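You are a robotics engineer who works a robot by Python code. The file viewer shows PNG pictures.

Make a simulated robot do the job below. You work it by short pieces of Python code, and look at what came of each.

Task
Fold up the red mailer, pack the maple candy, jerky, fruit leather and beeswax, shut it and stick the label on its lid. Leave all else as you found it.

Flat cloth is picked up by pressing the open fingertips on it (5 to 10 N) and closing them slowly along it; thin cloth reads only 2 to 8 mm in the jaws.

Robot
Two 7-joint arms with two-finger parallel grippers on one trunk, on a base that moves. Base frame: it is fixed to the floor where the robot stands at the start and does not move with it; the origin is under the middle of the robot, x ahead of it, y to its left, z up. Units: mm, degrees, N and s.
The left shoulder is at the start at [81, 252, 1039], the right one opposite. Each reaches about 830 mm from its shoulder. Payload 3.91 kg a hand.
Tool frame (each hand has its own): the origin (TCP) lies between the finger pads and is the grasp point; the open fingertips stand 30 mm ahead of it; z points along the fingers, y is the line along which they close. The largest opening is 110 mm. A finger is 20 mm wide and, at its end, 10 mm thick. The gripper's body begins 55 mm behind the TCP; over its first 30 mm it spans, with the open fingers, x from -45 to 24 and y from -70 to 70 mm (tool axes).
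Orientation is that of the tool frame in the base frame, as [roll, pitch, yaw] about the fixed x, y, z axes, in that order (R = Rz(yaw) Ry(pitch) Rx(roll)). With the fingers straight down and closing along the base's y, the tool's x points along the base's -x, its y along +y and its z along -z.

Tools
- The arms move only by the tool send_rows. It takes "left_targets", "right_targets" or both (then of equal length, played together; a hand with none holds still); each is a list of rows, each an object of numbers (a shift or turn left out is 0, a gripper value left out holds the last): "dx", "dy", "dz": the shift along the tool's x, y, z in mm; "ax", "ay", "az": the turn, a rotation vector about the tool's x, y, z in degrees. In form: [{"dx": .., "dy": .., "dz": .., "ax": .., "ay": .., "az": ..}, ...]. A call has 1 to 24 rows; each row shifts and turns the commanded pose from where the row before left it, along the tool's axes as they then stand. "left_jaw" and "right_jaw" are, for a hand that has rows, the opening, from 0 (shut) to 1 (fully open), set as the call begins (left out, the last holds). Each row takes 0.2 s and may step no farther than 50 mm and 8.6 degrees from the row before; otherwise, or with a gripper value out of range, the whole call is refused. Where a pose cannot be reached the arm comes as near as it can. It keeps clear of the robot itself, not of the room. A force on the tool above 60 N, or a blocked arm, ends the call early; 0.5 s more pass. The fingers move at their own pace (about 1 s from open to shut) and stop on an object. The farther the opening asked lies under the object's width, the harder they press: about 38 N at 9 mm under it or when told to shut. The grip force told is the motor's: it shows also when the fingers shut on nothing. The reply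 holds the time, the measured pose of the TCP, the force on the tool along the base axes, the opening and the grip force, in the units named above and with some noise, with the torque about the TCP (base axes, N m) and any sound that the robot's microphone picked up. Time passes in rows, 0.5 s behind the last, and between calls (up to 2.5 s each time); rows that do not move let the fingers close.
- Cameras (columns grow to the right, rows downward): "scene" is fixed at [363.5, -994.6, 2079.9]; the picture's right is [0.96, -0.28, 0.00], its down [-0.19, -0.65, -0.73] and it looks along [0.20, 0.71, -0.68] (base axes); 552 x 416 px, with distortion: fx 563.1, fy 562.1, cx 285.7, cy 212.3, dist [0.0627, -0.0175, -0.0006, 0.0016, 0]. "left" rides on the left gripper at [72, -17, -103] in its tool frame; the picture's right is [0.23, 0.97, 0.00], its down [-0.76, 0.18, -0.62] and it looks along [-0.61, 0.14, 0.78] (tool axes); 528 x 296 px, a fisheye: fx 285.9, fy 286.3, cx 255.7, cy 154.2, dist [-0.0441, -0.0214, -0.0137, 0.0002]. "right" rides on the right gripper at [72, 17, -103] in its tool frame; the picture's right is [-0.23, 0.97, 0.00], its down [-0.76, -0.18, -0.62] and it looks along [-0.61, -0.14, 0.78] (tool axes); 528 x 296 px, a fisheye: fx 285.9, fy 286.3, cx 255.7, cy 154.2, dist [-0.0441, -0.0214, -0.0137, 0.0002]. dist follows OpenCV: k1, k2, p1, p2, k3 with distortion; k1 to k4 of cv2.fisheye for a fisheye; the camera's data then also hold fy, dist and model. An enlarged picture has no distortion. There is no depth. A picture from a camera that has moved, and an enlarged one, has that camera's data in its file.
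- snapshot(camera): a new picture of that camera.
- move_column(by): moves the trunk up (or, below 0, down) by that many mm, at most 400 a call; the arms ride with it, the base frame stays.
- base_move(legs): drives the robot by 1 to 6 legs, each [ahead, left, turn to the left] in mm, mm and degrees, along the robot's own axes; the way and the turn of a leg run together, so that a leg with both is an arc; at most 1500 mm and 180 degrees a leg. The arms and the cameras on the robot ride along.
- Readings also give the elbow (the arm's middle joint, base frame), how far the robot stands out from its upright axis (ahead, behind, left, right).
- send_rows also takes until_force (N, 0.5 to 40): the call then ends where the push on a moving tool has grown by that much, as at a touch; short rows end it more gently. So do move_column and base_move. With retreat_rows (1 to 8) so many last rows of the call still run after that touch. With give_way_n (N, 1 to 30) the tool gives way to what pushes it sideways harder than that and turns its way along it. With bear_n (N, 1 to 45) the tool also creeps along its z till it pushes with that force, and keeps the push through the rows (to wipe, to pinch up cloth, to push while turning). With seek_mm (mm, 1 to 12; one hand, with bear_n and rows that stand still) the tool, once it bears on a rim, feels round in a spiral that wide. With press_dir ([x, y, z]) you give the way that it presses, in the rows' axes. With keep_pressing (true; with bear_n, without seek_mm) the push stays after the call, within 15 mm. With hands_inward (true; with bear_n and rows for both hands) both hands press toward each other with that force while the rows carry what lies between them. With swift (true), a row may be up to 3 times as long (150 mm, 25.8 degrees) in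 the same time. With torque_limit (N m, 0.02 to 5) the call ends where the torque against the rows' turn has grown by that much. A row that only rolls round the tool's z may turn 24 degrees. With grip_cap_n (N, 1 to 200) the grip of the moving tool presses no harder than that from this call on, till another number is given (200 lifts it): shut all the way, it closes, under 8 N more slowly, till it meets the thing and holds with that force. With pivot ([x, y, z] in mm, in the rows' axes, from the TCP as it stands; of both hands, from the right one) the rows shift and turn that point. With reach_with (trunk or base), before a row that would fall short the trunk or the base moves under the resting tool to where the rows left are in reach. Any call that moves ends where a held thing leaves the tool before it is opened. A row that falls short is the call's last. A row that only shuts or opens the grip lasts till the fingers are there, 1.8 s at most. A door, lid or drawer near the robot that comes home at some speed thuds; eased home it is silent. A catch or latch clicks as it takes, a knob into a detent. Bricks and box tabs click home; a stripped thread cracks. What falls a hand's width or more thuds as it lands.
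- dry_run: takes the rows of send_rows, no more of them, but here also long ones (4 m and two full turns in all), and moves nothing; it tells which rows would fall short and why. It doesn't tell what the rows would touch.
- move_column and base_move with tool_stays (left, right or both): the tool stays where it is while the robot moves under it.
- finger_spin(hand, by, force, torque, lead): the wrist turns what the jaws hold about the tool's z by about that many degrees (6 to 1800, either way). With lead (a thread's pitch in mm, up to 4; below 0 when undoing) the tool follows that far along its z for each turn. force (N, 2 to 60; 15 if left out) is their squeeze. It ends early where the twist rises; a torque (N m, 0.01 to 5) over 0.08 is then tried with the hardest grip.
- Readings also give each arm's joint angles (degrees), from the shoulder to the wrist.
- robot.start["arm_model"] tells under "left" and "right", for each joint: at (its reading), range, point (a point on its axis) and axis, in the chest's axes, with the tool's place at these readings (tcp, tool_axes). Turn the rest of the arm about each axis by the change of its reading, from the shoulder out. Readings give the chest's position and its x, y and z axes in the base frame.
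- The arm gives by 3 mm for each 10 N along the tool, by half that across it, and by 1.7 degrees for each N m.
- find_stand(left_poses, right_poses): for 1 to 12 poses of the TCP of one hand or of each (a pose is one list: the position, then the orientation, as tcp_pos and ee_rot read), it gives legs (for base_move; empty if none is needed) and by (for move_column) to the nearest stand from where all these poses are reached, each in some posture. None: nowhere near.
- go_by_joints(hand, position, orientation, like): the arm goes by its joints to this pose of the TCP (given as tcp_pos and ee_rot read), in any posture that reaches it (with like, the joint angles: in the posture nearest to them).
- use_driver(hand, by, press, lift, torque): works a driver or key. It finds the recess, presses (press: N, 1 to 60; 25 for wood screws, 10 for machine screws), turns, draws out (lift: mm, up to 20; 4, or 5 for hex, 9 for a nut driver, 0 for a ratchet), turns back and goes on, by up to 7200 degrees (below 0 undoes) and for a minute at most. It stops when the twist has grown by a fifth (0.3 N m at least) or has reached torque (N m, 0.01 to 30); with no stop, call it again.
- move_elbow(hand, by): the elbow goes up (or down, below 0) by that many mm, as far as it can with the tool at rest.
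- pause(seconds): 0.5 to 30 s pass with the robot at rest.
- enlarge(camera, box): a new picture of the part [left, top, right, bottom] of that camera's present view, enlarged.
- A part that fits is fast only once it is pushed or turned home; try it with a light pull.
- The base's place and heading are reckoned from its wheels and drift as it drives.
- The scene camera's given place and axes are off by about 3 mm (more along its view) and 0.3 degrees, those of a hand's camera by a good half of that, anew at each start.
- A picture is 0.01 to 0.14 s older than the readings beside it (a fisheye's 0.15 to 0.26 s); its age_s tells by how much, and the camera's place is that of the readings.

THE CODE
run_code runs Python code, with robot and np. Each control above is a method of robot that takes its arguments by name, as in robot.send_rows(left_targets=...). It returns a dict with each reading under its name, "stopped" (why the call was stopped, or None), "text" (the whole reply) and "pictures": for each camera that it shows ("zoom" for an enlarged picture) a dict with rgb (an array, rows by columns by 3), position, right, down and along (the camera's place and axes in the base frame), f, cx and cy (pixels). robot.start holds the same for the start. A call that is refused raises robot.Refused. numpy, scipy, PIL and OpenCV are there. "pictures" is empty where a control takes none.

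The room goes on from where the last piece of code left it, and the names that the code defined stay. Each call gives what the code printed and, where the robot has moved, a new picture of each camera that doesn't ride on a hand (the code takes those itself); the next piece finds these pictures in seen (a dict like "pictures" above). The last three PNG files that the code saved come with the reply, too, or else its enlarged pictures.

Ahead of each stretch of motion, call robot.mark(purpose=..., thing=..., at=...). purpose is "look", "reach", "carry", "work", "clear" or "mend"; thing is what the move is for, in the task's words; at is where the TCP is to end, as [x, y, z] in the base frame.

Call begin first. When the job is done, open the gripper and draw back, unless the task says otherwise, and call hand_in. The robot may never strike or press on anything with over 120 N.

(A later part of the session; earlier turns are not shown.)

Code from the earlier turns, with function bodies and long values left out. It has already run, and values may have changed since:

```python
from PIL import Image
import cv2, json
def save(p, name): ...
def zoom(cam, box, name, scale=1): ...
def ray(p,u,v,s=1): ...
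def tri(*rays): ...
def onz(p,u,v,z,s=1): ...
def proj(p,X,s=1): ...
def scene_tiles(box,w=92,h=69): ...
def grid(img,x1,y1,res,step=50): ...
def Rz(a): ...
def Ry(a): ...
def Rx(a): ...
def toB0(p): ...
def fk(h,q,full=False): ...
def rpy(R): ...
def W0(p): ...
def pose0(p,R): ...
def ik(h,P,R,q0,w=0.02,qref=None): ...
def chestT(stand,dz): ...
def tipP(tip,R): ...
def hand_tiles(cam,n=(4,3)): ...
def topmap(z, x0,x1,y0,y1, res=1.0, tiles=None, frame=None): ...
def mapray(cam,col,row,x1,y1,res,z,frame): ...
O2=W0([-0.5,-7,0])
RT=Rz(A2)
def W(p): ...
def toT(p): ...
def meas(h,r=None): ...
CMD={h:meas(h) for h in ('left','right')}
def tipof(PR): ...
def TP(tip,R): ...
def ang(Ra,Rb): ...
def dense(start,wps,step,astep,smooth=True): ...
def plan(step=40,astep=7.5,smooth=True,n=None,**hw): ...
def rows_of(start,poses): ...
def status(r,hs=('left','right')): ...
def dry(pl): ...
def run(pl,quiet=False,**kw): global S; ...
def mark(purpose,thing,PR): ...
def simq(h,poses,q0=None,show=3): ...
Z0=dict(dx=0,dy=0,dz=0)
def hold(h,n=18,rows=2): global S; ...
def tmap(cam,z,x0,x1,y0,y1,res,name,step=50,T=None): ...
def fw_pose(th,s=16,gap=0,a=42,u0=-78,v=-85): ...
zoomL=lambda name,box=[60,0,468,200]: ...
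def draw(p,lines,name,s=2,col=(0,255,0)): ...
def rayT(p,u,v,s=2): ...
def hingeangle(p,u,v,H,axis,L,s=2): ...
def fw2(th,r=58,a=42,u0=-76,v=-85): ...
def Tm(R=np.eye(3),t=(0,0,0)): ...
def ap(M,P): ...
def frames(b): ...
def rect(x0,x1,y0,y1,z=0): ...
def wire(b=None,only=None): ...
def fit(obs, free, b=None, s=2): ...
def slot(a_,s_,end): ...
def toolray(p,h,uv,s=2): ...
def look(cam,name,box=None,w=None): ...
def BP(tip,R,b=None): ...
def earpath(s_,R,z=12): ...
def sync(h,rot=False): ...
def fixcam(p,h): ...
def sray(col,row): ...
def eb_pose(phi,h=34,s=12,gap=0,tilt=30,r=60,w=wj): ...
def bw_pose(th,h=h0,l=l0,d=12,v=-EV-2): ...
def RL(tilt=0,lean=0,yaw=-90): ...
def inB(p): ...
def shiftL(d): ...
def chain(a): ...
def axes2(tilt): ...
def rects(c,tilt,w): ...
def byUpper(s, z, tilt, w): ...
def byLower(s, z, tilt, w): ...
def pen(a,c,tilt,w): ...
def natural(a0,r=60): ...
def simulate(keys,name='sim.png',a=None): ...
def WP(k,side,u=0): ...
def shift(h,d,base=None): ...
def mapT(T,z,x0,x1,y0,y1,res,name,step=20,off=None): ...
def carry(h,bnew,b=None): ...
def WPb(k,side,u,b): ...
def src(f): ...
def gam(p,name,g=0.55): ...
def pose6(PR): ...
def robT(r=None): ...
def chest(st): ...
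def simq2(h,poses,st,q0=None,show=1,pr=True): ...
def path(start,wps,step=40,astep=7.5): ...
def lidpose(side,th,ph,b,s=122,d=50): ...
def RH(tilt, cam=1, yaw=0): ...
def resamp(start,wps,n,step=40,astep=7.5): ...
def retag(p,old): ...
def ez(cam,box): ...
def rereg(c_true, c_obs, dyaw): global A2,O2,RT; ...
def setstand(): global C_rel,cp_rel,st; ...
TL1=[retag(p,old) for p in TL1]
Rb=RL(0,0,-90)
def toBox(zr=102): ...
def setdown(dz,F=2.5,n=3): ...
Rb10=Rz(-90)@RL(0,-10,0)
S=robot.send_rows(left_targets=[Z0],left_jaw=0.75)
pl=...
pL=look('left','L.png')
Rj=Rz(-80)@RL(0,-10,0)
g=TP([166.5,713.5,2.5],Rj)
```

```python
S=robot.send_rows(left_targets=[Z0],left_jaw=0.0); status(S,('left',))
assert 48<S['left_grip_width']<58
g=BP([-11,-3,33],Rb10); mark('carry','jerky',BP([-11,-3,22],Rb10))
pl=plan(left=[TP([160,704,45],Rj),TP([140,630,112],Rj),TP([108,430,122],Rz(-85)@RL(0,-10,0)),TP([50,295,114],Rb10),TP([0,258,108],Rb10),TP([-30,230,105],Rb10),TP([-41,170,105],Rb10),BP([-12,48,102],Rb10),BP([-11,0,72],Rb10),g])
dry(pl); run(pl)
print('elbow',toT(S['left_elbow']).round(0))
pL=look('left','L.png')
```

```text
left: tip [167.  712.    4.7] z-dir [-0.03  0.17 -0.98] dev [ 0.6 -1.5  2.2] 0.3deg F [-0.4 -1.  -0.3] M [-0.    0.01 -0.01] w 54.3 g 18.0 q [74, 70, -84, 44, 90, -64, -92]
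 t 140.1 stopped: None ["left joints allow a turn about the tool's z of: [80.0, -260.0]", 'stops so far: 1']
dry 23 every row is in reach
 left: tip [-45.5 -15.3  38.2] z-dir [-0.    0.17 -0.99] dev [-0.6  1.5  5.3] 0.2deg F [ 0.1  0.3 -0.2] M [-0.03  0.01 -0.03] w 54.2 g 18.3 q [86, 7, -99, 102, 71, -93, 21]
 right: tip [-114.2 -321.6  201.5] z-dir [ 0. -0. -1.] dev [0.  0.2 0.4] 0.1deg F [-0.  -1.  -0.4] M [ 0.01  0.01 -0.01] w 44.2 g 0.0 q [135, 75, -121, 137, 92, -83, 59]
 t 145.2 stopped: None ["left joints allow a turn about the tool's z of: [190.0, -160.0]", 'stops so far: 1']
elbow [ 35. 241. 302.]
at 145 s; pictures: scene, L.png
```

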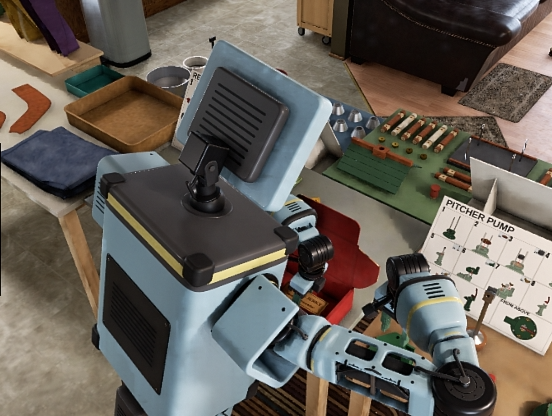

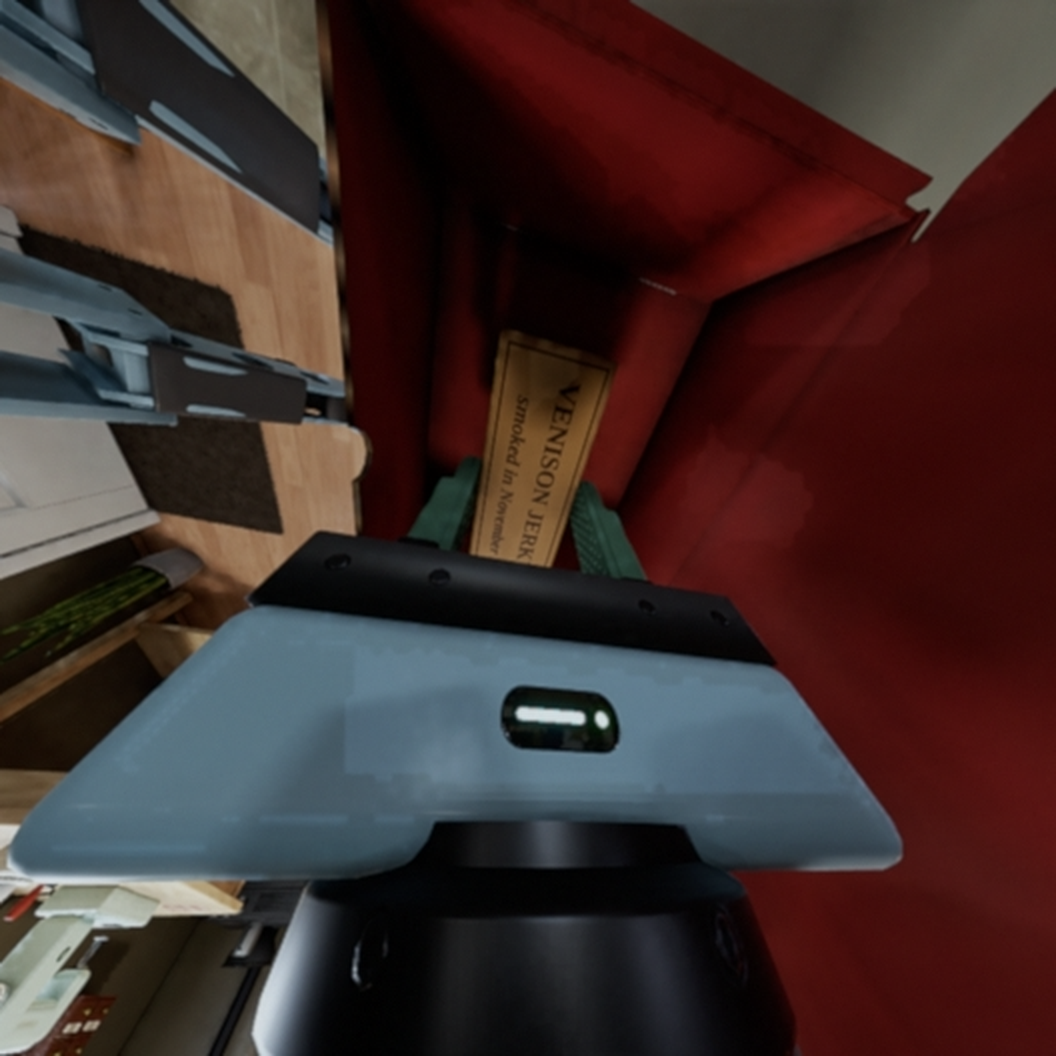

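```python
run(plan(n=1,left=[(CMD['left'][0]+[2.5,1,-9],CMD['left'][1])]),quiet=True)
setdown(12)
mark('clear','jerky',BP([-10,3,75],Rb10))
S=robot.send_rows(left_targets=[Z0],left_jaw=0.68)
Rf=Rz(0.8)@RL(0,13,0)
g=TP([349,345,42],Rf); mark('reach','fruit leather',TP([360,345,3],Rf))
pl=plan(left=[BP([-11,0,70],Rb10),BP([-12,55,98],Rz(-90)@RL(0,-7,0)),TP([-39,160,102],Rz(-88)@RL(0,-3,0)),TP([-24,218,102],Rz(-82)@RL(0,0,0)),TP([25,262,100],Rz(-70)@RL(0,2,0)),TP([170,305,88],Rz(-35)@RL(0,8,0)),TP([305,335,66],Rz(-6)@RL(0,12,0)),g])
dry(pl); run(pl)
pL=look('left','L.png')
T=tmap('left',8,260,440,170,420,0.25,'m.png',step=20); print(rayT(pL,500,500)[0])
```

```text
left: tip [-40.7 -14.6  22.4] z-dir [-0.    0.17 -0.98] dev [ 1.7  1.1 10.4] 0.1deg F [-0.7 -0.2  0.4] M [0.08 0.03 0.02] w 54.2 g 19.1 q [86, 7, -100, 100, 71, -91, 20]
 right: tip [-114.4 -321.8  201.1] z-dir [-0. -0. -1.] dev [-0.1 -0.   0. ] 0.1deg F [0.8 0.1 0.1] M [0.   0.   0.01] w 44.2 g 0.1 q [135, 75, -121, 137, 92, -83, 59]
 t 146.9 stopped: stopped in row 3 (left hand): the force on the tool changed by as much as was asked; the commanded pose now lies on the row's line, as far along as the tool got ["left joints allow a turn about the tool's z of: [190.0, -160.0]", 'stops so far: 1', "stopped in row 3 (left hand): the force on the tool changed by as much as was asked; the commanded pose now lies on the row's line, as far along as the tool got"]
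dry 20 every row is in reach
 left: tip [351.  342.9  42. ] z-dir [ 0.22  0.01 -0.97] dev [ 2.1 -2.2 -0. ] 0.3deg F [-0.1 -0.8  0.3] M [ 0.01  0.01 -0.01] w 75.2 g 0.1 q [88, 42, -85, 54, 77, -64, 28]
 right: tip [-114.  -321.8  201.2] z-dir [ 0. -0. -1.] dev [ 0.2 -0.   0.1] 0.1deg F [-0.1 -0.3 -0.7] M [-0.01 -0.    0.02] w 44.2 g 0.0 q [135, 75, -121, 137, 92, -83, 59]
 t 151.9 stopped: None ["left joints allow a turn about the tool's z of: [200.0, -140.0]", 'stops so far: 1']
[254.86225527 325.45258148 153.44042316]
at 152 s; pictures: scene, L.png, m.png
```

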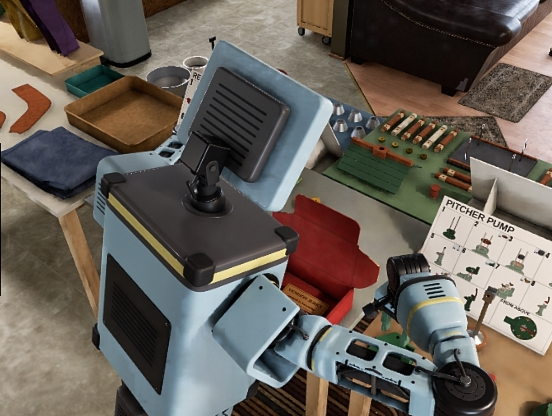

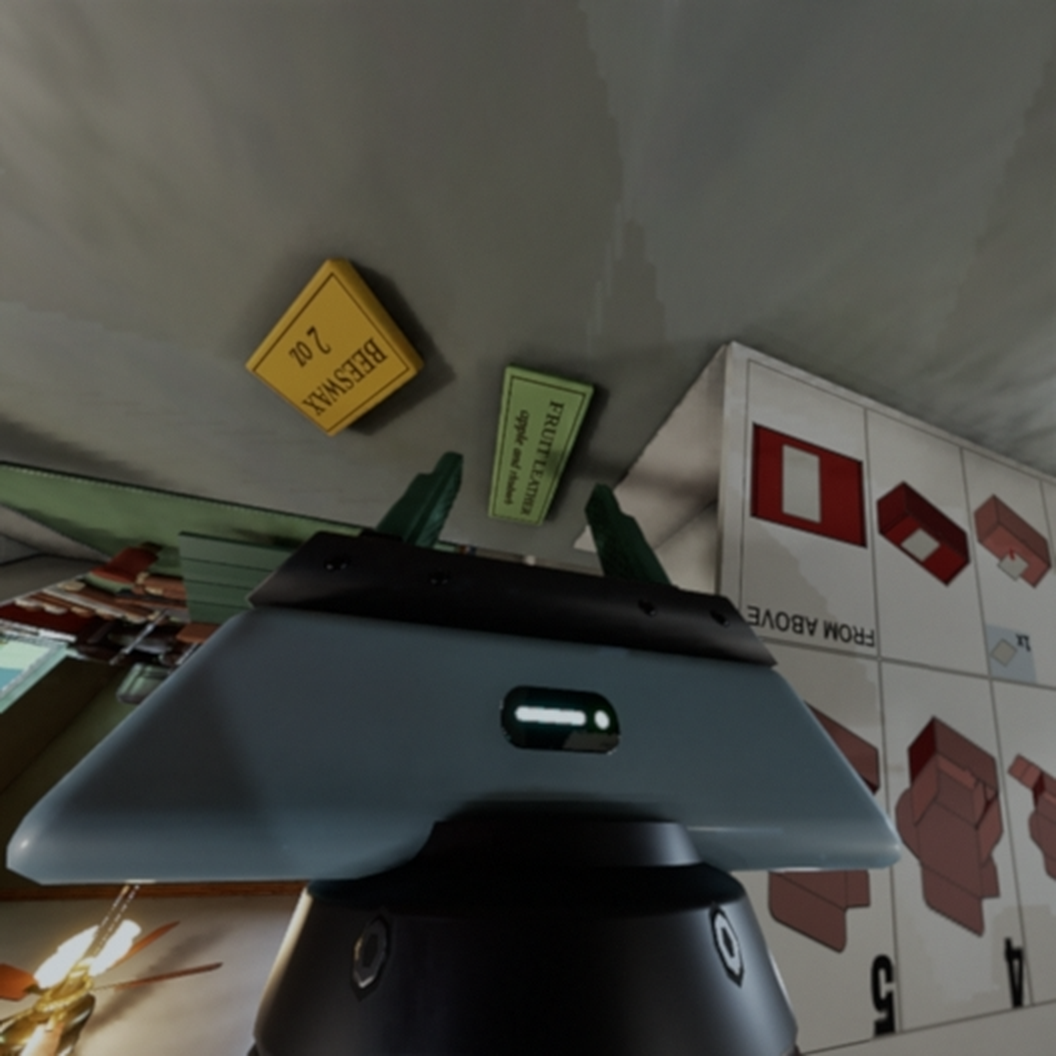

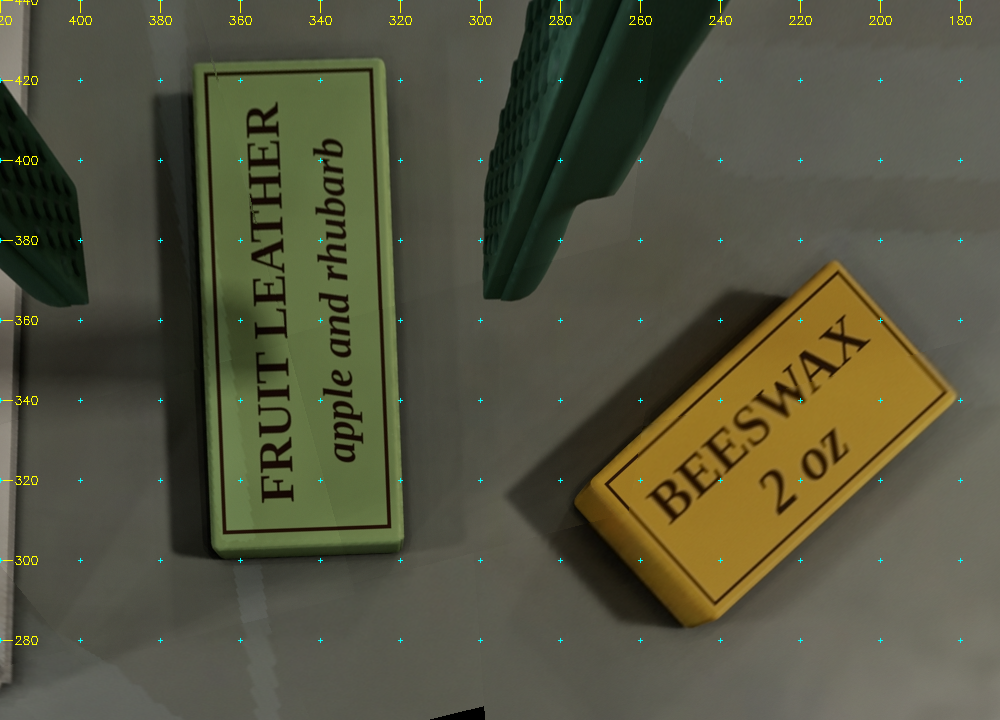

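```python
for px in ((730,342),(575,548)):
    o,d=rayT(pL,*px); print((o-d*o[2]/d[2]).round(1))
for px in ((720,600),(719,480)):
    o,d=rayT(pL,*px); print([(o+d*(v-o[1])/d[1]).round(0).tolist() for v in (415,420,425)])
# body corners in the picture -> tool frame
P,R=meas('left')
for px in ((778,665),(245,603),(900,860),(8,865),(735,600),(320,533)):
    o,d=rayT(pL,*px); ot=R.T@(o-P); dt=R.T@d; print(px,(ot+dt*(24-ot[0])/dt[0]).round(0))
a=ez('left',[350,40,528,218]); Image.fromarray(a['rgb'][::-1,::-1]).resize((1056,1056),Image.LANCZOS).save('a.png')
```

```text
[268.5 424.9   0. ]
[459.5 420.8   0. ]
[[324.0, 415.0, 113.0], [328.0, 420.0, 111.0], [332.0, 425.0, 108.0]]
[[302.0, 415.0, 70.0], [305.0, 420.0, 65.0], [307.0, 425.0, 60.0]]
(778, 665) [ 24.  54. -76.]
(245, 603) [ 24. -54. -76.]
(900, 860) [  24.   49. -102.]
(8, 865) [  24.  -51. -102.]
(735, 600) [ 24.  56. -58.]
(320, 533) [ 24. -53. -57.]
at 152 s; pictures: a.png
```

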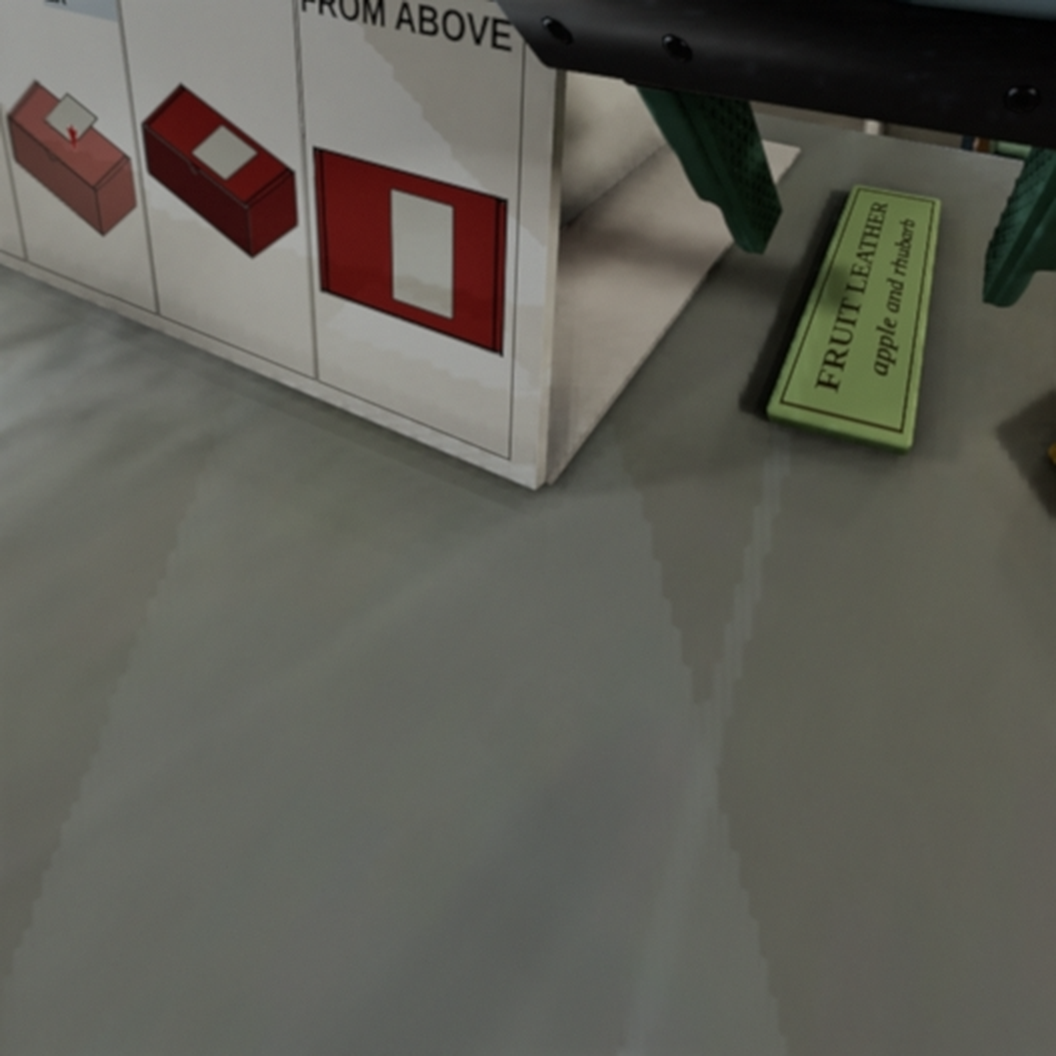

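```python
H=cv2.getPerspectiveTransform(np.float32([[315,148],[507,199],[503,354],[321,291]]),np.float32([[-119,79],[119,79],[119,-79],[-119,-79]]))
print(cv2.perspectiveTransform(np.float32([[[391,189],[453,206],[453,318],[393,299]]]),H).round(0))
Rf=Rz(1.8)@RL(0,13,0)
g=TP([357,346.8,3.0],Rf); mark('reach','fruit leather',g)
run(plan(left=[g],step=20))
```

```text
[[[-19.  58.]
  [ 57.  58.]
  [ 58. -59.]
  [-19. -60.]]]
 left: tip [359.  344.    4.2] z-dir [ 0.22  0.   -0.97] dev [ 2.  -2.7  1.2] 0.3deg F [-0.3 -0.1  0. ] M [-0.01 -0.   -0.01] w 75.2 g 0.0 q [84, 37, -84, 44, 78, -60, 23]
 right: tip [-114.4 -321.8  201.3] z-dir [ 0. -0. -1.] dev [-0.1 -0.   0.2] 0.1deg F [ 0.6 -0.5 -0.1] M [ 0.01  0.01 -0.01] w 44.2 g 0.0 q [135, 75, -121, 137, 92, -83, 59]
 t 152.7 stopped: None ["left joints allow a turn about the tool's z of: [190.0, -150.0]", 'stops so far: 1']
at 153 s; pictures: scene
```

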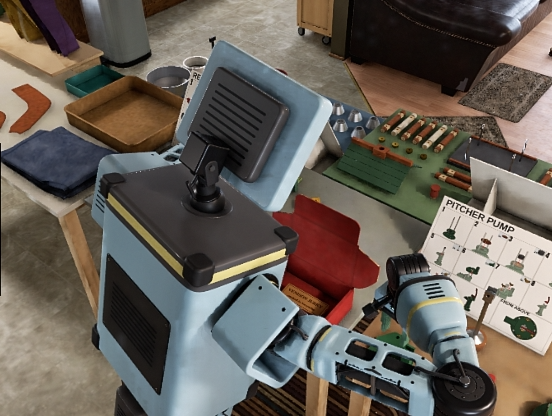

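```python
pL=look('left','L.png')
Tc=[ez('left',[350,60,528,238]),ez('left',[355,70,455,170])]
# card plane: base line and lean
A0=np.array([268.5,424.9,0]); A1=np.array([262,850,0.]); 
ex=(A0-A1)/np.linalg.norm(A0-A1); lean=np.radians(27); ey=np.array([np.sin(lean),0,np.cos(lean)])
def planemap(T,o,ex,ey,x0,x1,y0,y1,res):
    X,Y=np.meshgrid(np.arange(x0,x1,res),np.arange(y1,y0,-res)); P=o+X[...,None]*ex+Y[...,None]*ey
    Pw=(P.reshape(-1,3)@RT.T)+O2; out=np.zeros(X.shape+(3,),np.uint8)
    for p in T:
        uv=proj(p,Pw).reshape(X.shape+(2,)).astype(np.float32); h,w=p['rgb'].shape[:2]
        m=((Pw-p['position'])@np.array(p['along'])>1).reshape(X.shape)&(uv[...,0]>1)&(uv[...,0]<w-2)&(uv[...,1]>1)&(uv[...,1]<h-2)
        out[m]=cv2.remap(np.ascontiguousarray(p['rgb']),uv[...,0],uv[...,1],cv2.INTER_CUBIC)[m]
    return out
Image.fromarray(planemap(Tc,A0,ex,ey,-330,20,-10,250,0.3)).save('card.png')
```

```text
at 153 s; pictures: L.png, card.png
```

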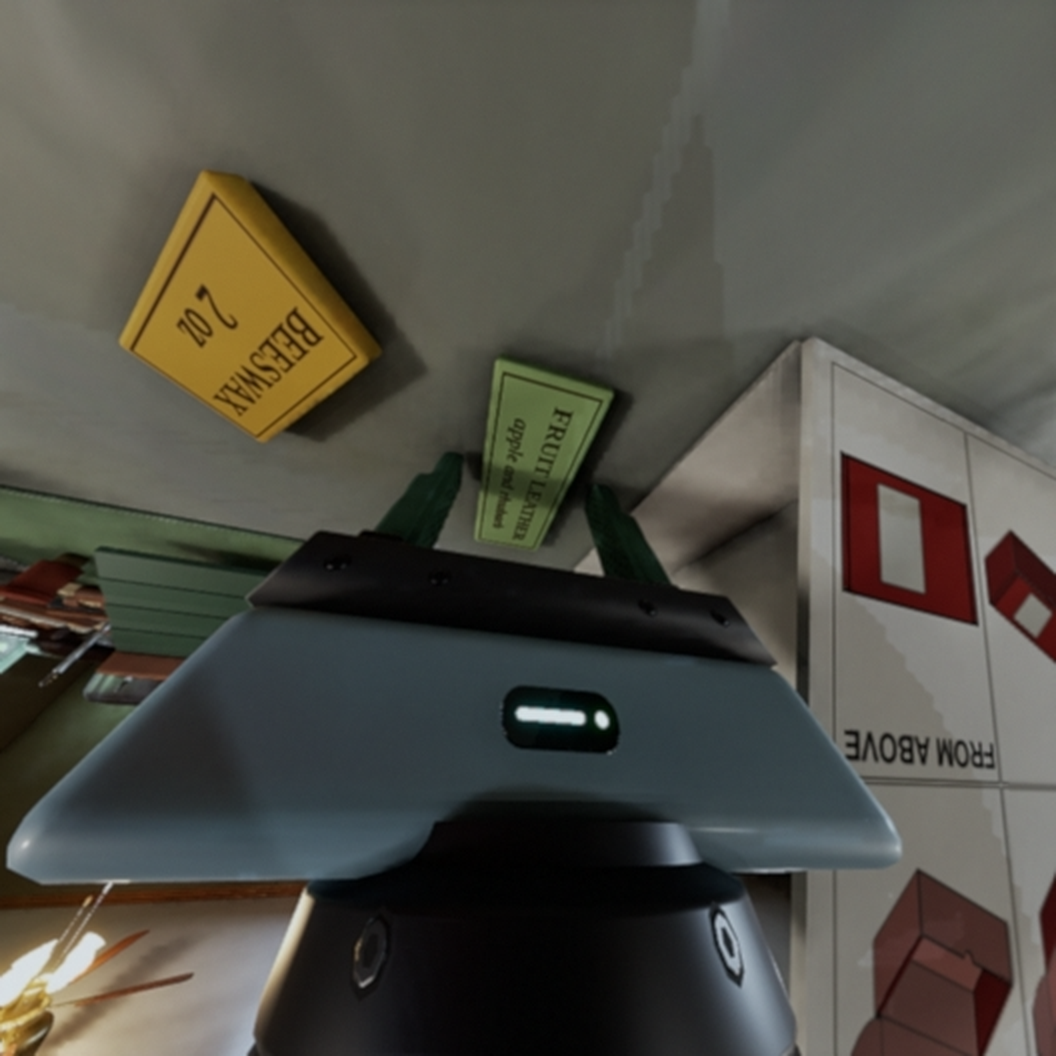

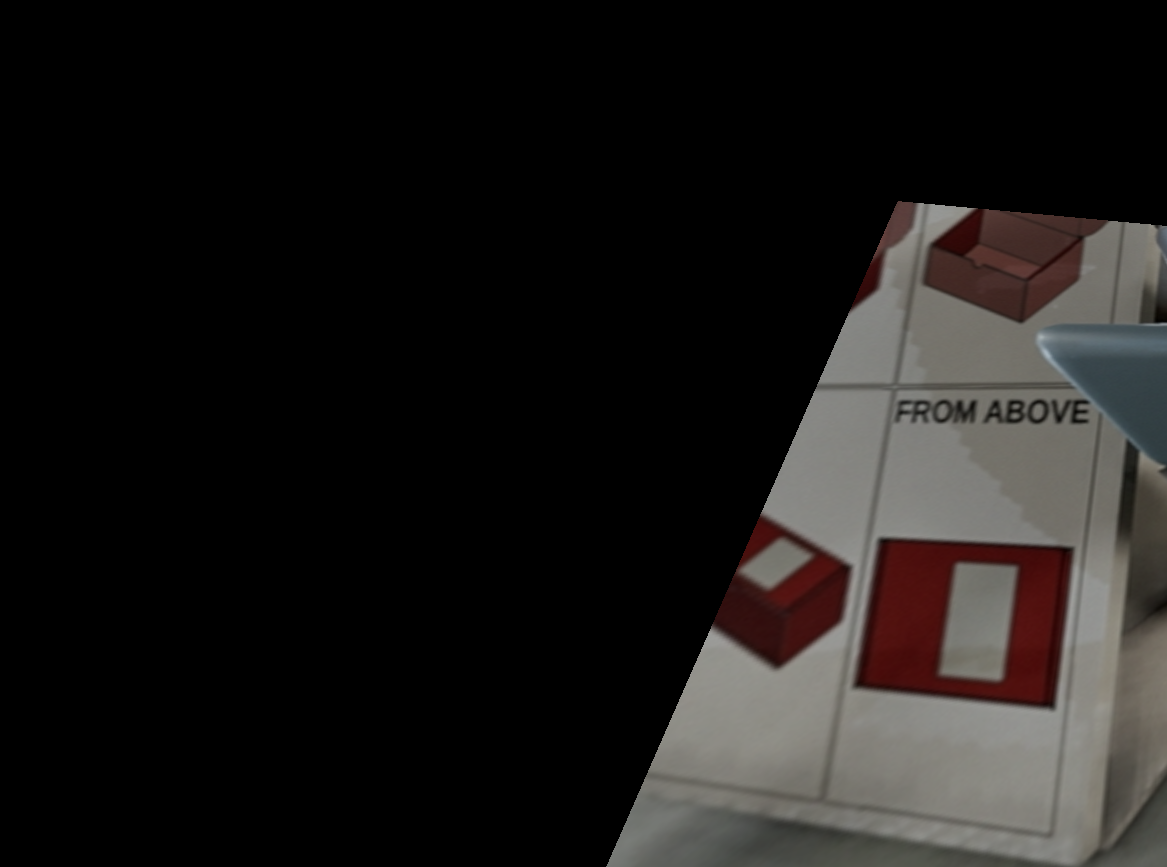

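```python
z=ez('left',[405,70,495,160]); im=z['rgb']
Image.fromarray(im).resize((1056,1056),Image.LANCZOS).save('a.png')
f=im.astype(float); red=(f[...,0]>1.7*f[...,1])|(f.sum(2)<110)
from scipy import ndimage as ndi
lab,n=ndi.label(ndi.binary_opening(red,iterations=3)); k=lab[im.shape[0]//2-10:im.shape[0]//2+10].ravel(); k=np.bincount(k[k>0]).argmax()
M=ndi.binary_fill_holes(lab==k); Lb=M&~(lab==k)
def quad(M):
    c=max(cv2.findContours(M.astype(np.uint8),cv2.RETR_EXTERNAL,cv2.CHAIN_APPROX_NONE)[0],key=len)
    for e in np.arange(2,30):
        q=cv2.approxPolyDP(c,e,True)
        if len(q)==4: break
    q=q[:,0].astype(np.float32); a=np.arctan2(*(q-q.mean(0)).T[::-1]); return q[np.argsort(a)]
qb,ql=quad(M),quad(Lb); print(qb,ql)
H=cv2.getPerspectiveTransform(qb,np.float32([[119,-79],[-119,-79],[-119,79],[119,79]]))
print(cv2.perspectiveTransform(ql[None],H).round(1))
Hs=np.array([[4,0,600],[0,-4,450],[0,0,1.]])@H
Image.fromarray(cv2.warpPerspective(im,Hs,(1200,900),flags=cv2.INTER_CUBIC)).save('card.png')
```

```text
Traceback (most recent call last):
  File "code98", line 13, in <module>
    qb,ql=quad(M),quad(Lb); print(qb,ql)
                  ~~~~^^^^
  File "code98", line 8, in quad
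    c=max(cv2.findContours(M.astype(np.uint8),cv2.RETR_EXTERNAL,cv2.CHAIN_APPROX_NONE)[0],key=len)
ValueError: max() iterable argument is empty
at 153 s; pictures: a.png
```

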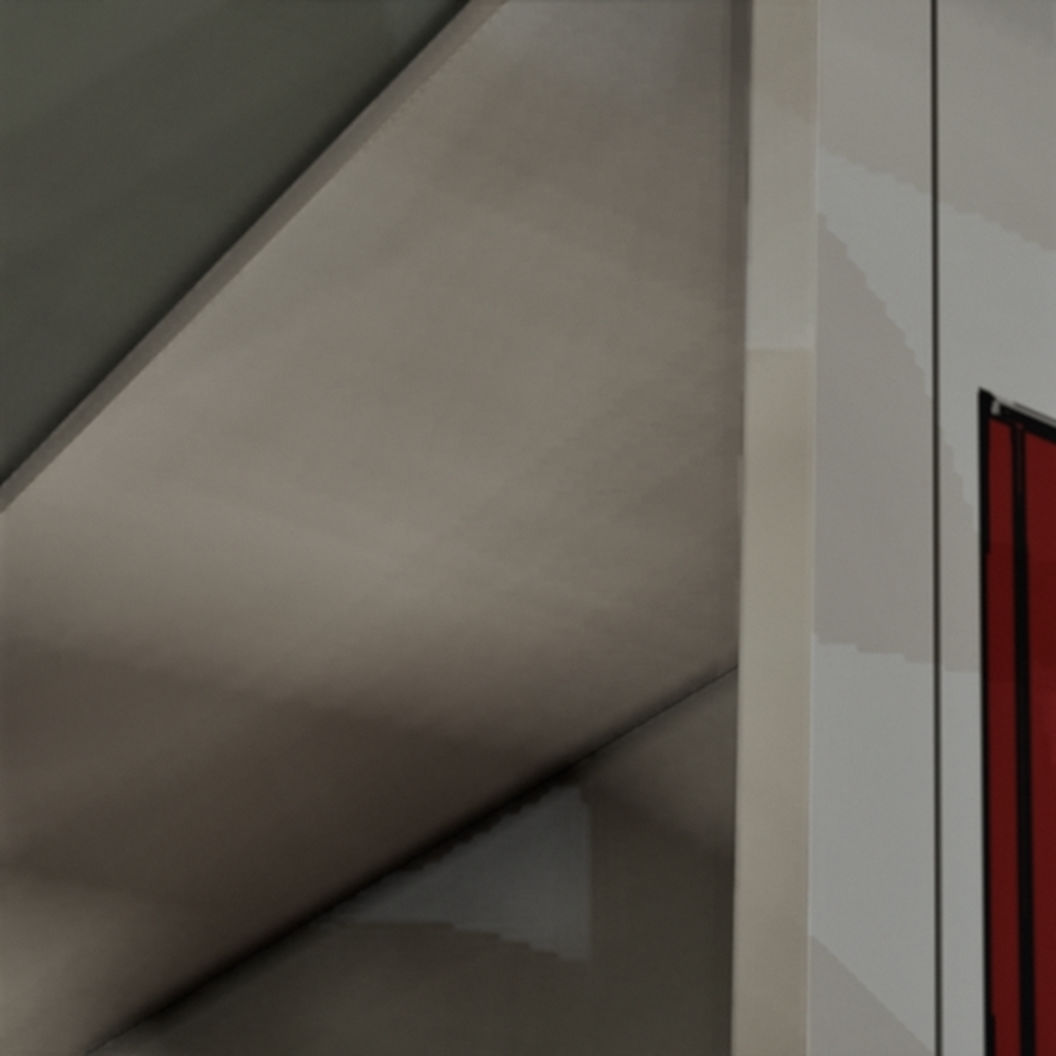

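```python
z=ez('left',[468,85,528,215]); im=z['rgb']
Image.fromarray(im).resize((im.shape[1]*2,im.shape[0]*2),Image.LANCZOS).save('a.png')
try:
    f=im.astype(float); red=(f[...,0]>1.7*f[...,1])|(f.sum(2)<110)
    lab,n=ndi.label(ndi.binary_opening(red,iterations=3)); k=lab[im.shape[0]//2-10:im.shape[0]//2+10].ravel(); k=np.bincount(k[k>0]).argmax()
    M=ndi.binary_fill_holes(lab==k); Lb=M&~(lab==k)
    qb,ql=quad(M),quad(Lb); print(qb,ql)
    H=cv2.getPerspectiveTransform(qb,np.float32([[119,-79],[-119,-79],[-119,79],[119,79]]))
    print(cv2.perspectiveTransform(ql[None],H).round(1))
    Hs=np.array([[4,0,600],[0,-4,450],[0,0,1.]])@H
    Image.fromarray(cv2.warpPerspective(im,Hs,(1200,900),flags=cv2.INTER_CUBIC)).save('card.png')
except Exception as e: print(e)
```

```text
[[169. 117.]
 [449. 235.]
 [472. 503.]
 [169. 422.]] [[250. 183.]
 [342. 221.]
 [354. 431.]
 [258. 403.]]
[[[ 58.  -60.3]
  [-17.9 -59.8]
  [-18.5  57.6]
  [ 56.2  57.6]]]
at 153 s; pictures: a.png, card.png
```

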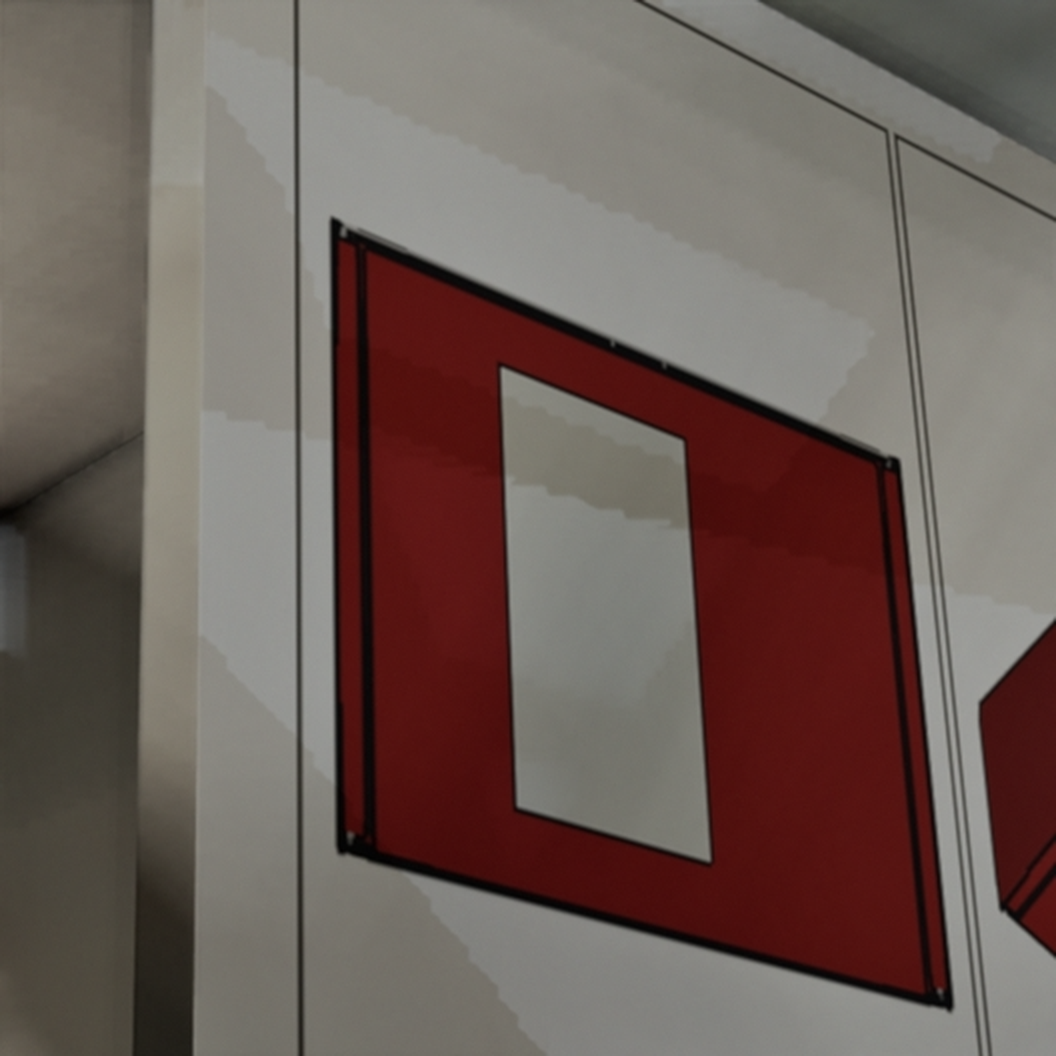

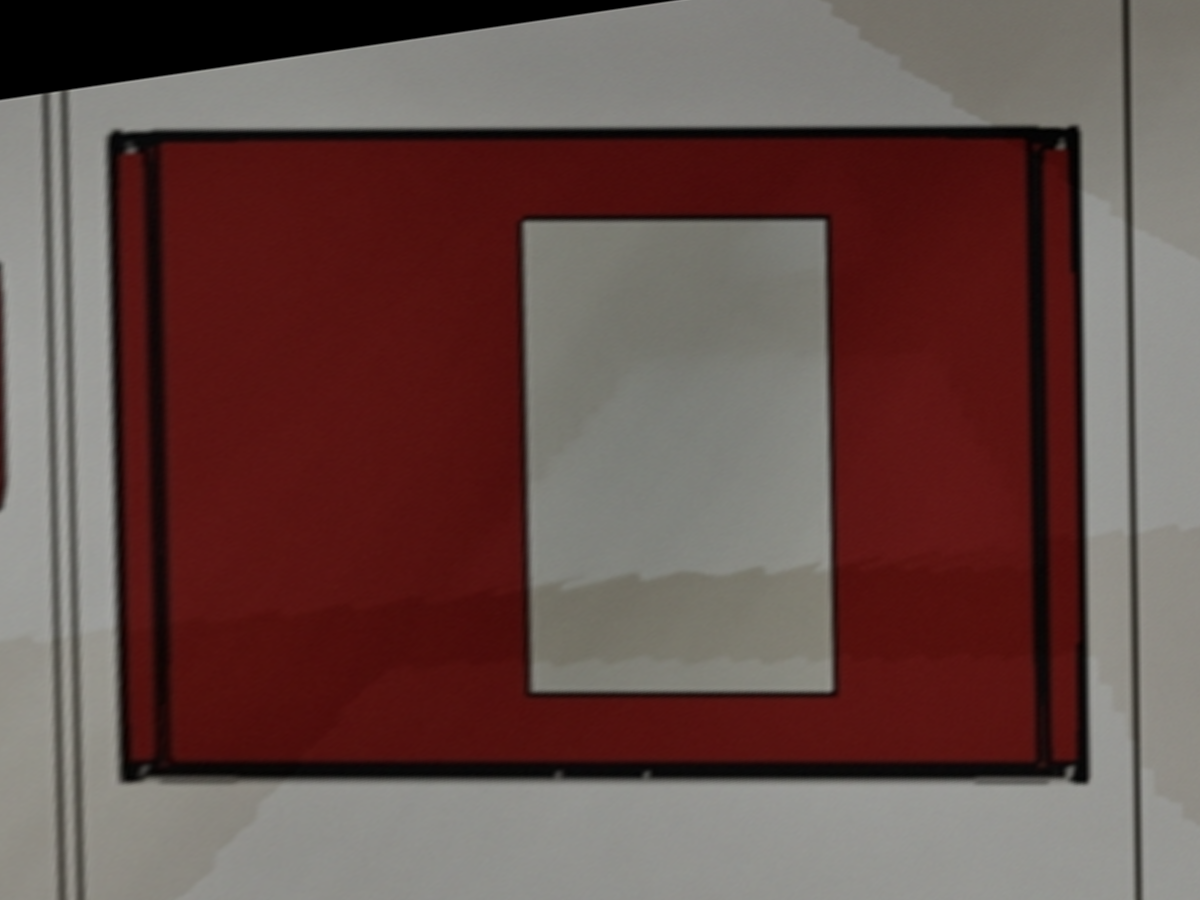

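```python
LABEL_B=(0,-19.5)
S=robot.send_rows(left_targets=[Z0],left_jaw=0.0); status(S,('left',))
assert 44<S['left_grip_width']<53
Rb13=Rz(-89)@RL(0,13,0)
g=BP([-9,5,42],Rb13); mark('carry','fruit leather',BP([-9,5,32],Rb13))
pl=plan(left=[TP([345,344,35],Rf),TP([270,325,68],Rz(-10)@RL(0,12,0)),TP([130,288,88],Rz(-50)@RL(0,8,0)),TP([15,250,98],Rz(-80)@RL(0,4,0)),TP([-26,208,103],Rz(-88)@RL(0,2,0)),TP([-38,150,110],Rz(-89)@RL(0,4,0)),BP([-11,50,106],Rz(-89)@RL(0,11,0)),BP([-9,8,76],Rb13),g])
dry(pl); run(pl)
print('elbow',toT(S['left_elbow']).round(0))
pL=look('left','L.png')
```

```text
left: tip [359.1 344.    4.1] z-dir [ 0.23  0.   -0.97] dev [ 2.  -2.7  1.1] 0.3deg F [-0.1  0.7  0.2] M [-0.04  0.02 -0.03] w 49.3 g 14.6 q [84, 37, -84, 44, 78, -60, 23]
 t 154.6 stopped: None ["left joints allow a turn about the tool's z of: [190.0, -150.0]", 'stops so far: 1']
dry 21 every row is in reach
 left: tip [-38.1  -9.5  42. ] z-dir [ 0.01 -0.22 -0.97] dev [ 4.9 -0.9 -0. ] 0.2deg F [ 0.1 -0.3 -1.3] M [ 0.01 -0.01  0.04] w 49.2 g 18.4 q [82, 23, -96, 118, 58, -75, 22]
 right: tip [-114.3 -321.9  201.2] z-dir [ 0. -0. -1.] dev [-0.1 -0.1  0.1] 0.1deg F [-0.4  0.1  0. ] M [-0.05 -0.04  0.01] w 44.2 g 0.1 q [135, 75, -121, 137, 92, -83, 59]
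 t 159.4 stopped: None ["left joints allow a turn about the tool's z of: [230.0, -200.0]", 'stops so far: 1']
elbow [ 34. 339. 284.]
at 159 s; pictures: scene, L.png
```

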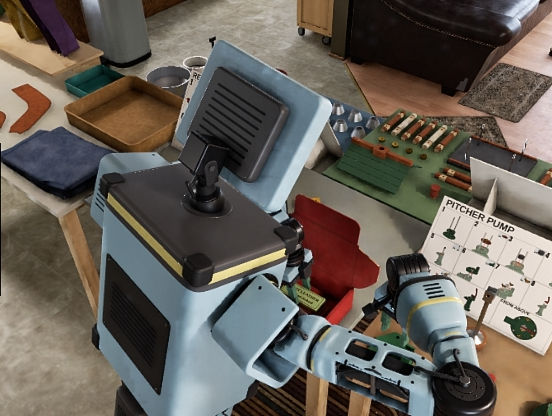

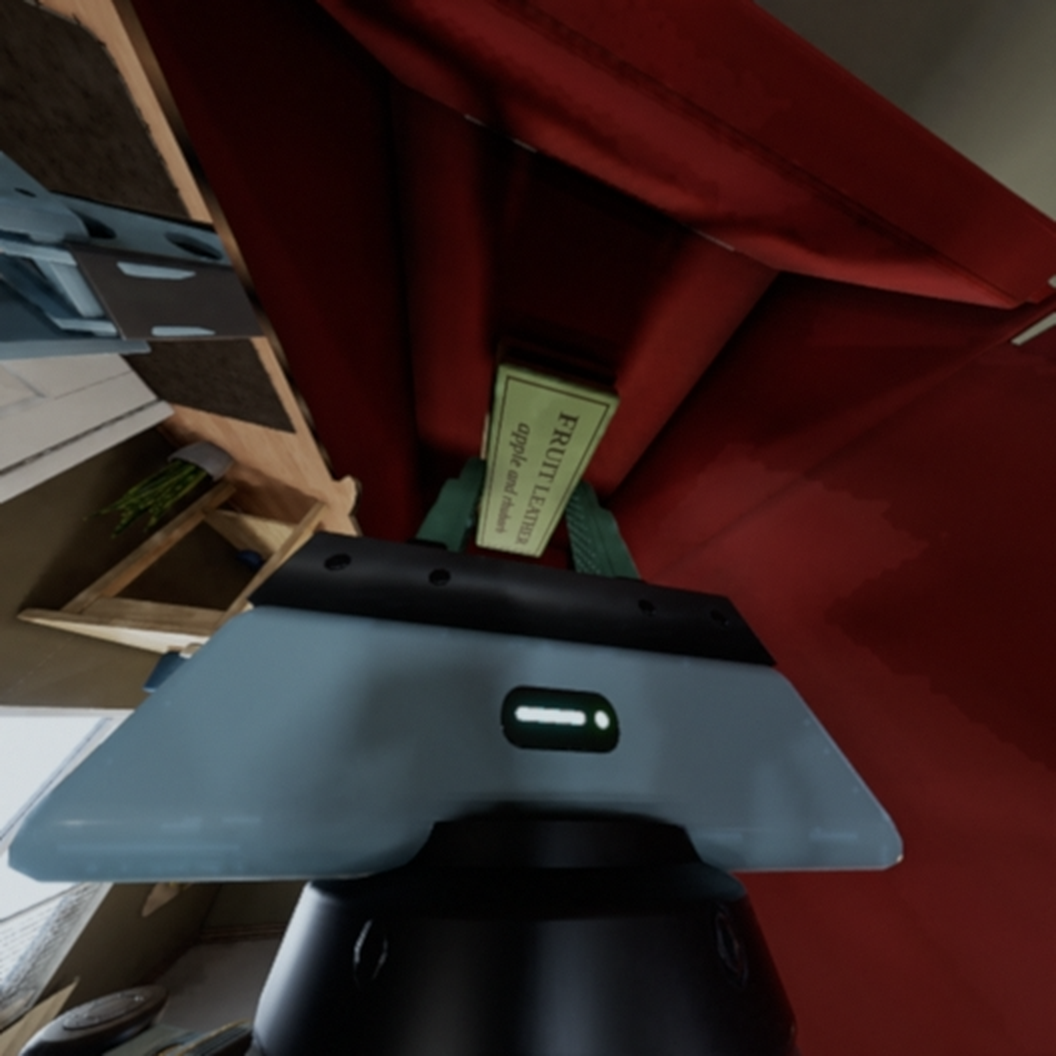

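```python
run(plan(n=1,left=[(CMD['left'][0]+[-2.5,0,-5],CMD['left'][1])]),quiet=True)
setdown(12)
mark('clear','fruit leather',BP([-11,10,80],Rb13))
S=robot.send_rows(left_targets=[Z0],left_jaw=0.65)
Rw=Rz(-47)@RL(0,13,0)
g=TP([320,237,42],Rw); mark('reach','beeswax',TP([327,229,3],Rw))
pl=plan(left=[BP([-12,14,76],Rb13),BP([-13,60,98],Rz(-89)@RL(0,9,0)),TP([-40,155,101],Rz(-88)@RL(0,4,0)),TP([-27,210,100],Rz(-86)@RL(0,2,0)),TP([25,250,97],Rz(-80)@RL(0,3,0)),TP([160,260,85],Rz(-62)@RL(0,8,0)),TP([285,246,62],Rz(-49)@RL(0,12,0)),g])
dry(pl); run(pl)
pL=look('left','L.png')
T=tmap('left',13,250,400,150,310,0.2,'m.png',step=20); print(rayT(pL,500,500)[0])
```

```text
left: tip [-43.9  -9.1  35.1] z-dir [ 0.01 -0.22 -0.97] dev [ 1.6 -0.4 10.1] 0.1deg F [ 0.2 -0.2  0. ] M [-0.07  0.02  0.07] w 49.2 g 18.9 q [81, 23, -97, 118, 56, -75, 22]
 right: tip [-114.4 -321.8  201.1] z-dir [-0. -0. -1.] dev [-0.1 -0.   0. ] 0.1deg F [ 0.5 -0.   0.6] M [0.01 0.02 0.  ] w 44.2 g 0.0 q [135, 75, -121, 137, 92, -83, 59]
 t 161.2 stopped: stopped in row 3 (left hand): the force on the tool changed by as much as was asked; the commanded pose now lies on the row's line, as far along as the tool got ["left joints allow a turn about the tool's z of: [240.0, -200.0]", 'stops so far: 1', "stopped in row 3 (left hand): the force on the tool changed by as much as was asked; the commanded pose now lies on the row's line, as far along as the tool got"]
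dry 16 every row is in reach
 left: tip [321.7 239.8  38.4] z-dir [ 0.15 -0.16 -0.98] dev [ 1.8  2.8 -3.5] 0.3deg F [ 0.4 -0.4 -0.5] M [-0.01 -0.04  0.02] w 71.3 g 0.1 q [88, 38, -86, 60, 84, -63, -13]
 right: tip [-114.1 -321.9  201.3] z-dir [ 0. -0. -1.] dev [ 0.2 -0.1  0.2] 0.1deg F [ 0.3 -0.3  0. ] M [-0.01 -0.03 -0.01] w 44.2 g 0.1 q [135, 75, -121, 137, 92, -83, 59]
 t 165.4 stopped: None ["left joints allow a turn about the tool's z of: [150.0, -180.0]", 'stops so far: 1']
[244.33364026 298.0585077  148.93424394]
at 165 s; pictures: scene, L.png, m.png
```

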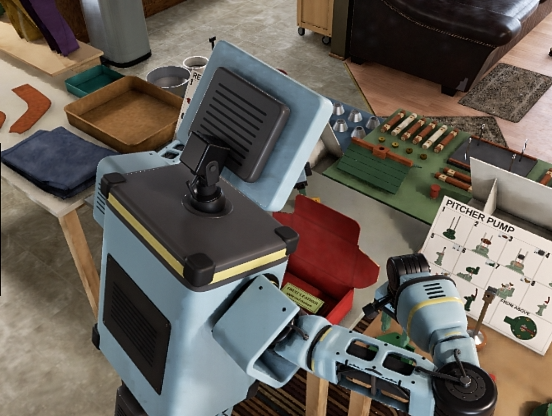

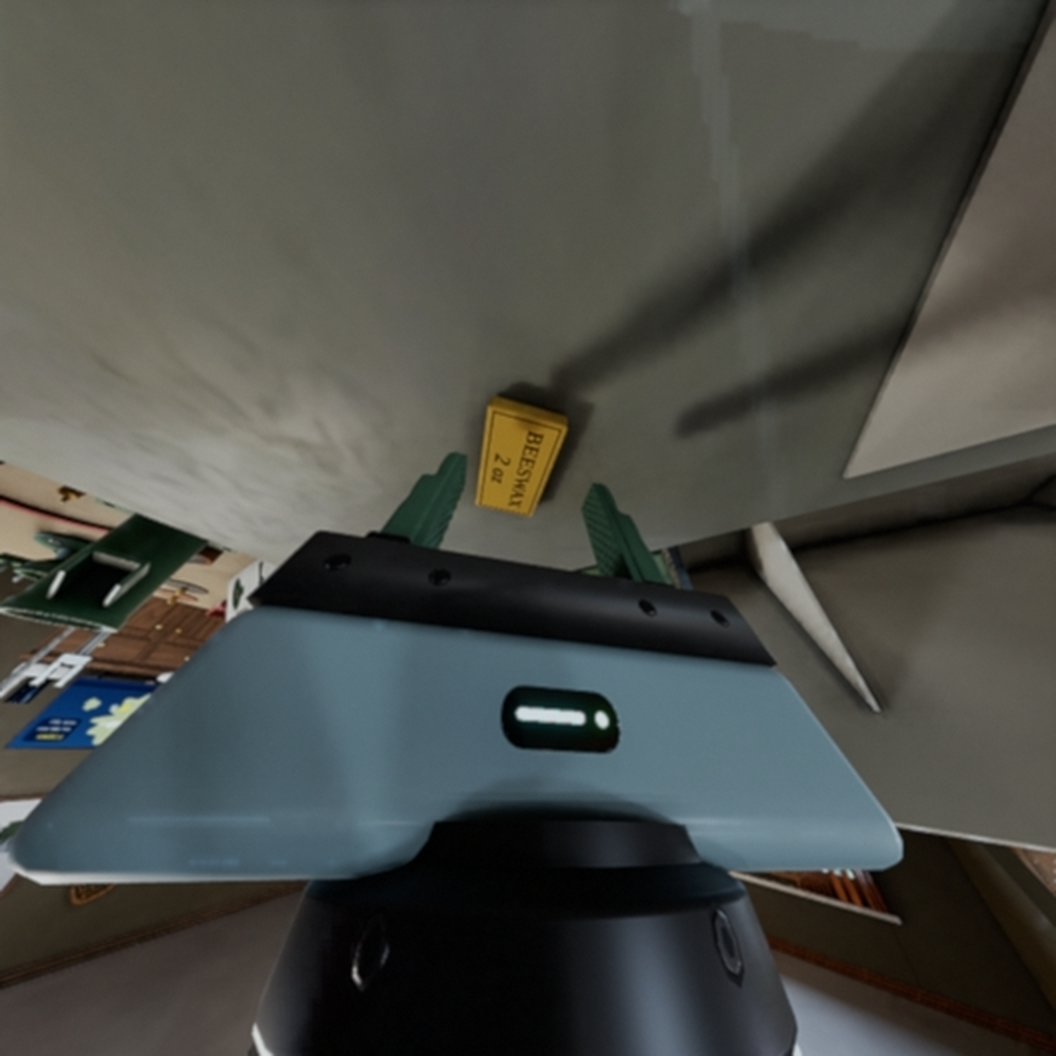

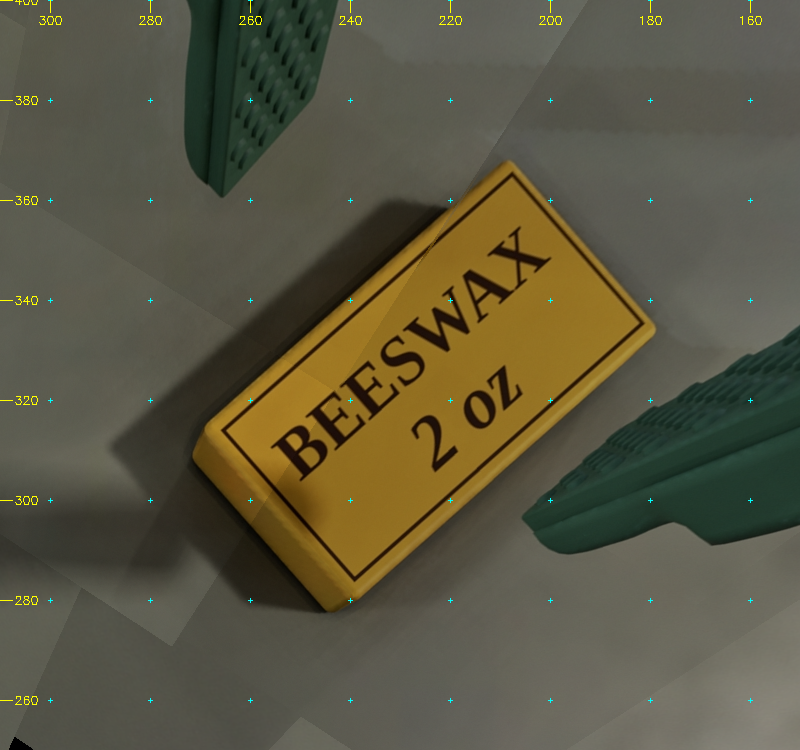

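```python
Rw=Rz(-48.4)@RL(0,13,0)
g=TP([322.3,221.8,7.5],Rw); mark('reach','beeswax',g)
run(plan(left=[g],step=20),quiet=True)
S=robot.send_rows(left_targets=[Z0],left_jaw=0.0); status(S,('left',))
assert 38<S['left_grip_width']<48
g=BP([-11,0,55],Rb13); mark('carry','beeswax',BP([-11,0,44],Rb13))
pl=plan(left=[TP([310,228,38],Rw),TP([240,248,68],Rz(-54)@RL(0,11,0)),TP([120,258,88],Rz(-68)@RL(0,8,0)),TP([15,245,98],Rz(-83)@RL(0,4,0)),TP([-27,205,103],Rz(-88)@RL(0,2,0)),TP([-40,148,110],Rz(-89)@RL(0,4,0)),BP([-13,50,108],Rz(-89)@RL(0,11,0)),BP([-12,5,82],Rb13),g])
run(pl)
pL=look('left','L.png')
```

```text
left: tip [322.4 222.8   3.9] z-dir [ 0.15 -0.17 -0.97] dev [ 0.1  1.  -3.6] 0.3deg F [ 1.3 -0.3  0.2] M [ 0.02 -0.    0.01] w 47.2 g 18.3 q [85, 34, -86, 55, 84, -60, -16]
 t 167.9 stopped: None ["left joints allow a turn about the tool's z of: [150.0, -190.0]", 'stops so far: 1']
 left: tip [-41.7 -12.2  51.4] z-dir [ 0.01 -0.22 -0.97] dev [ 3.2  1.5 -3.6] 0.2deg F [-0.2  0.1  0.8] M [-0.01  0.01  0.  ] w 47.1 g 18.8 q [83, 23, -96, 119, 59, -76, 23]
 right: tip [-114.2 -321.6  201.4] z-dir [ 0. -0. -1.] dev [0.  0.2 0.3] 0.1deg F [ 0.2  0.4 -0.4] M [ 0.01  0.03 -0.01] w 44.2 g 0.0 q [135, 75, -121, 137, 92, -83, 59]
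 t 171.8 stopped: None ["left joints allow a turn about the tool's z of: [240.0, -190.0]", 'stops so far: 1']
at 172 s; pictures: scene, L.png
```

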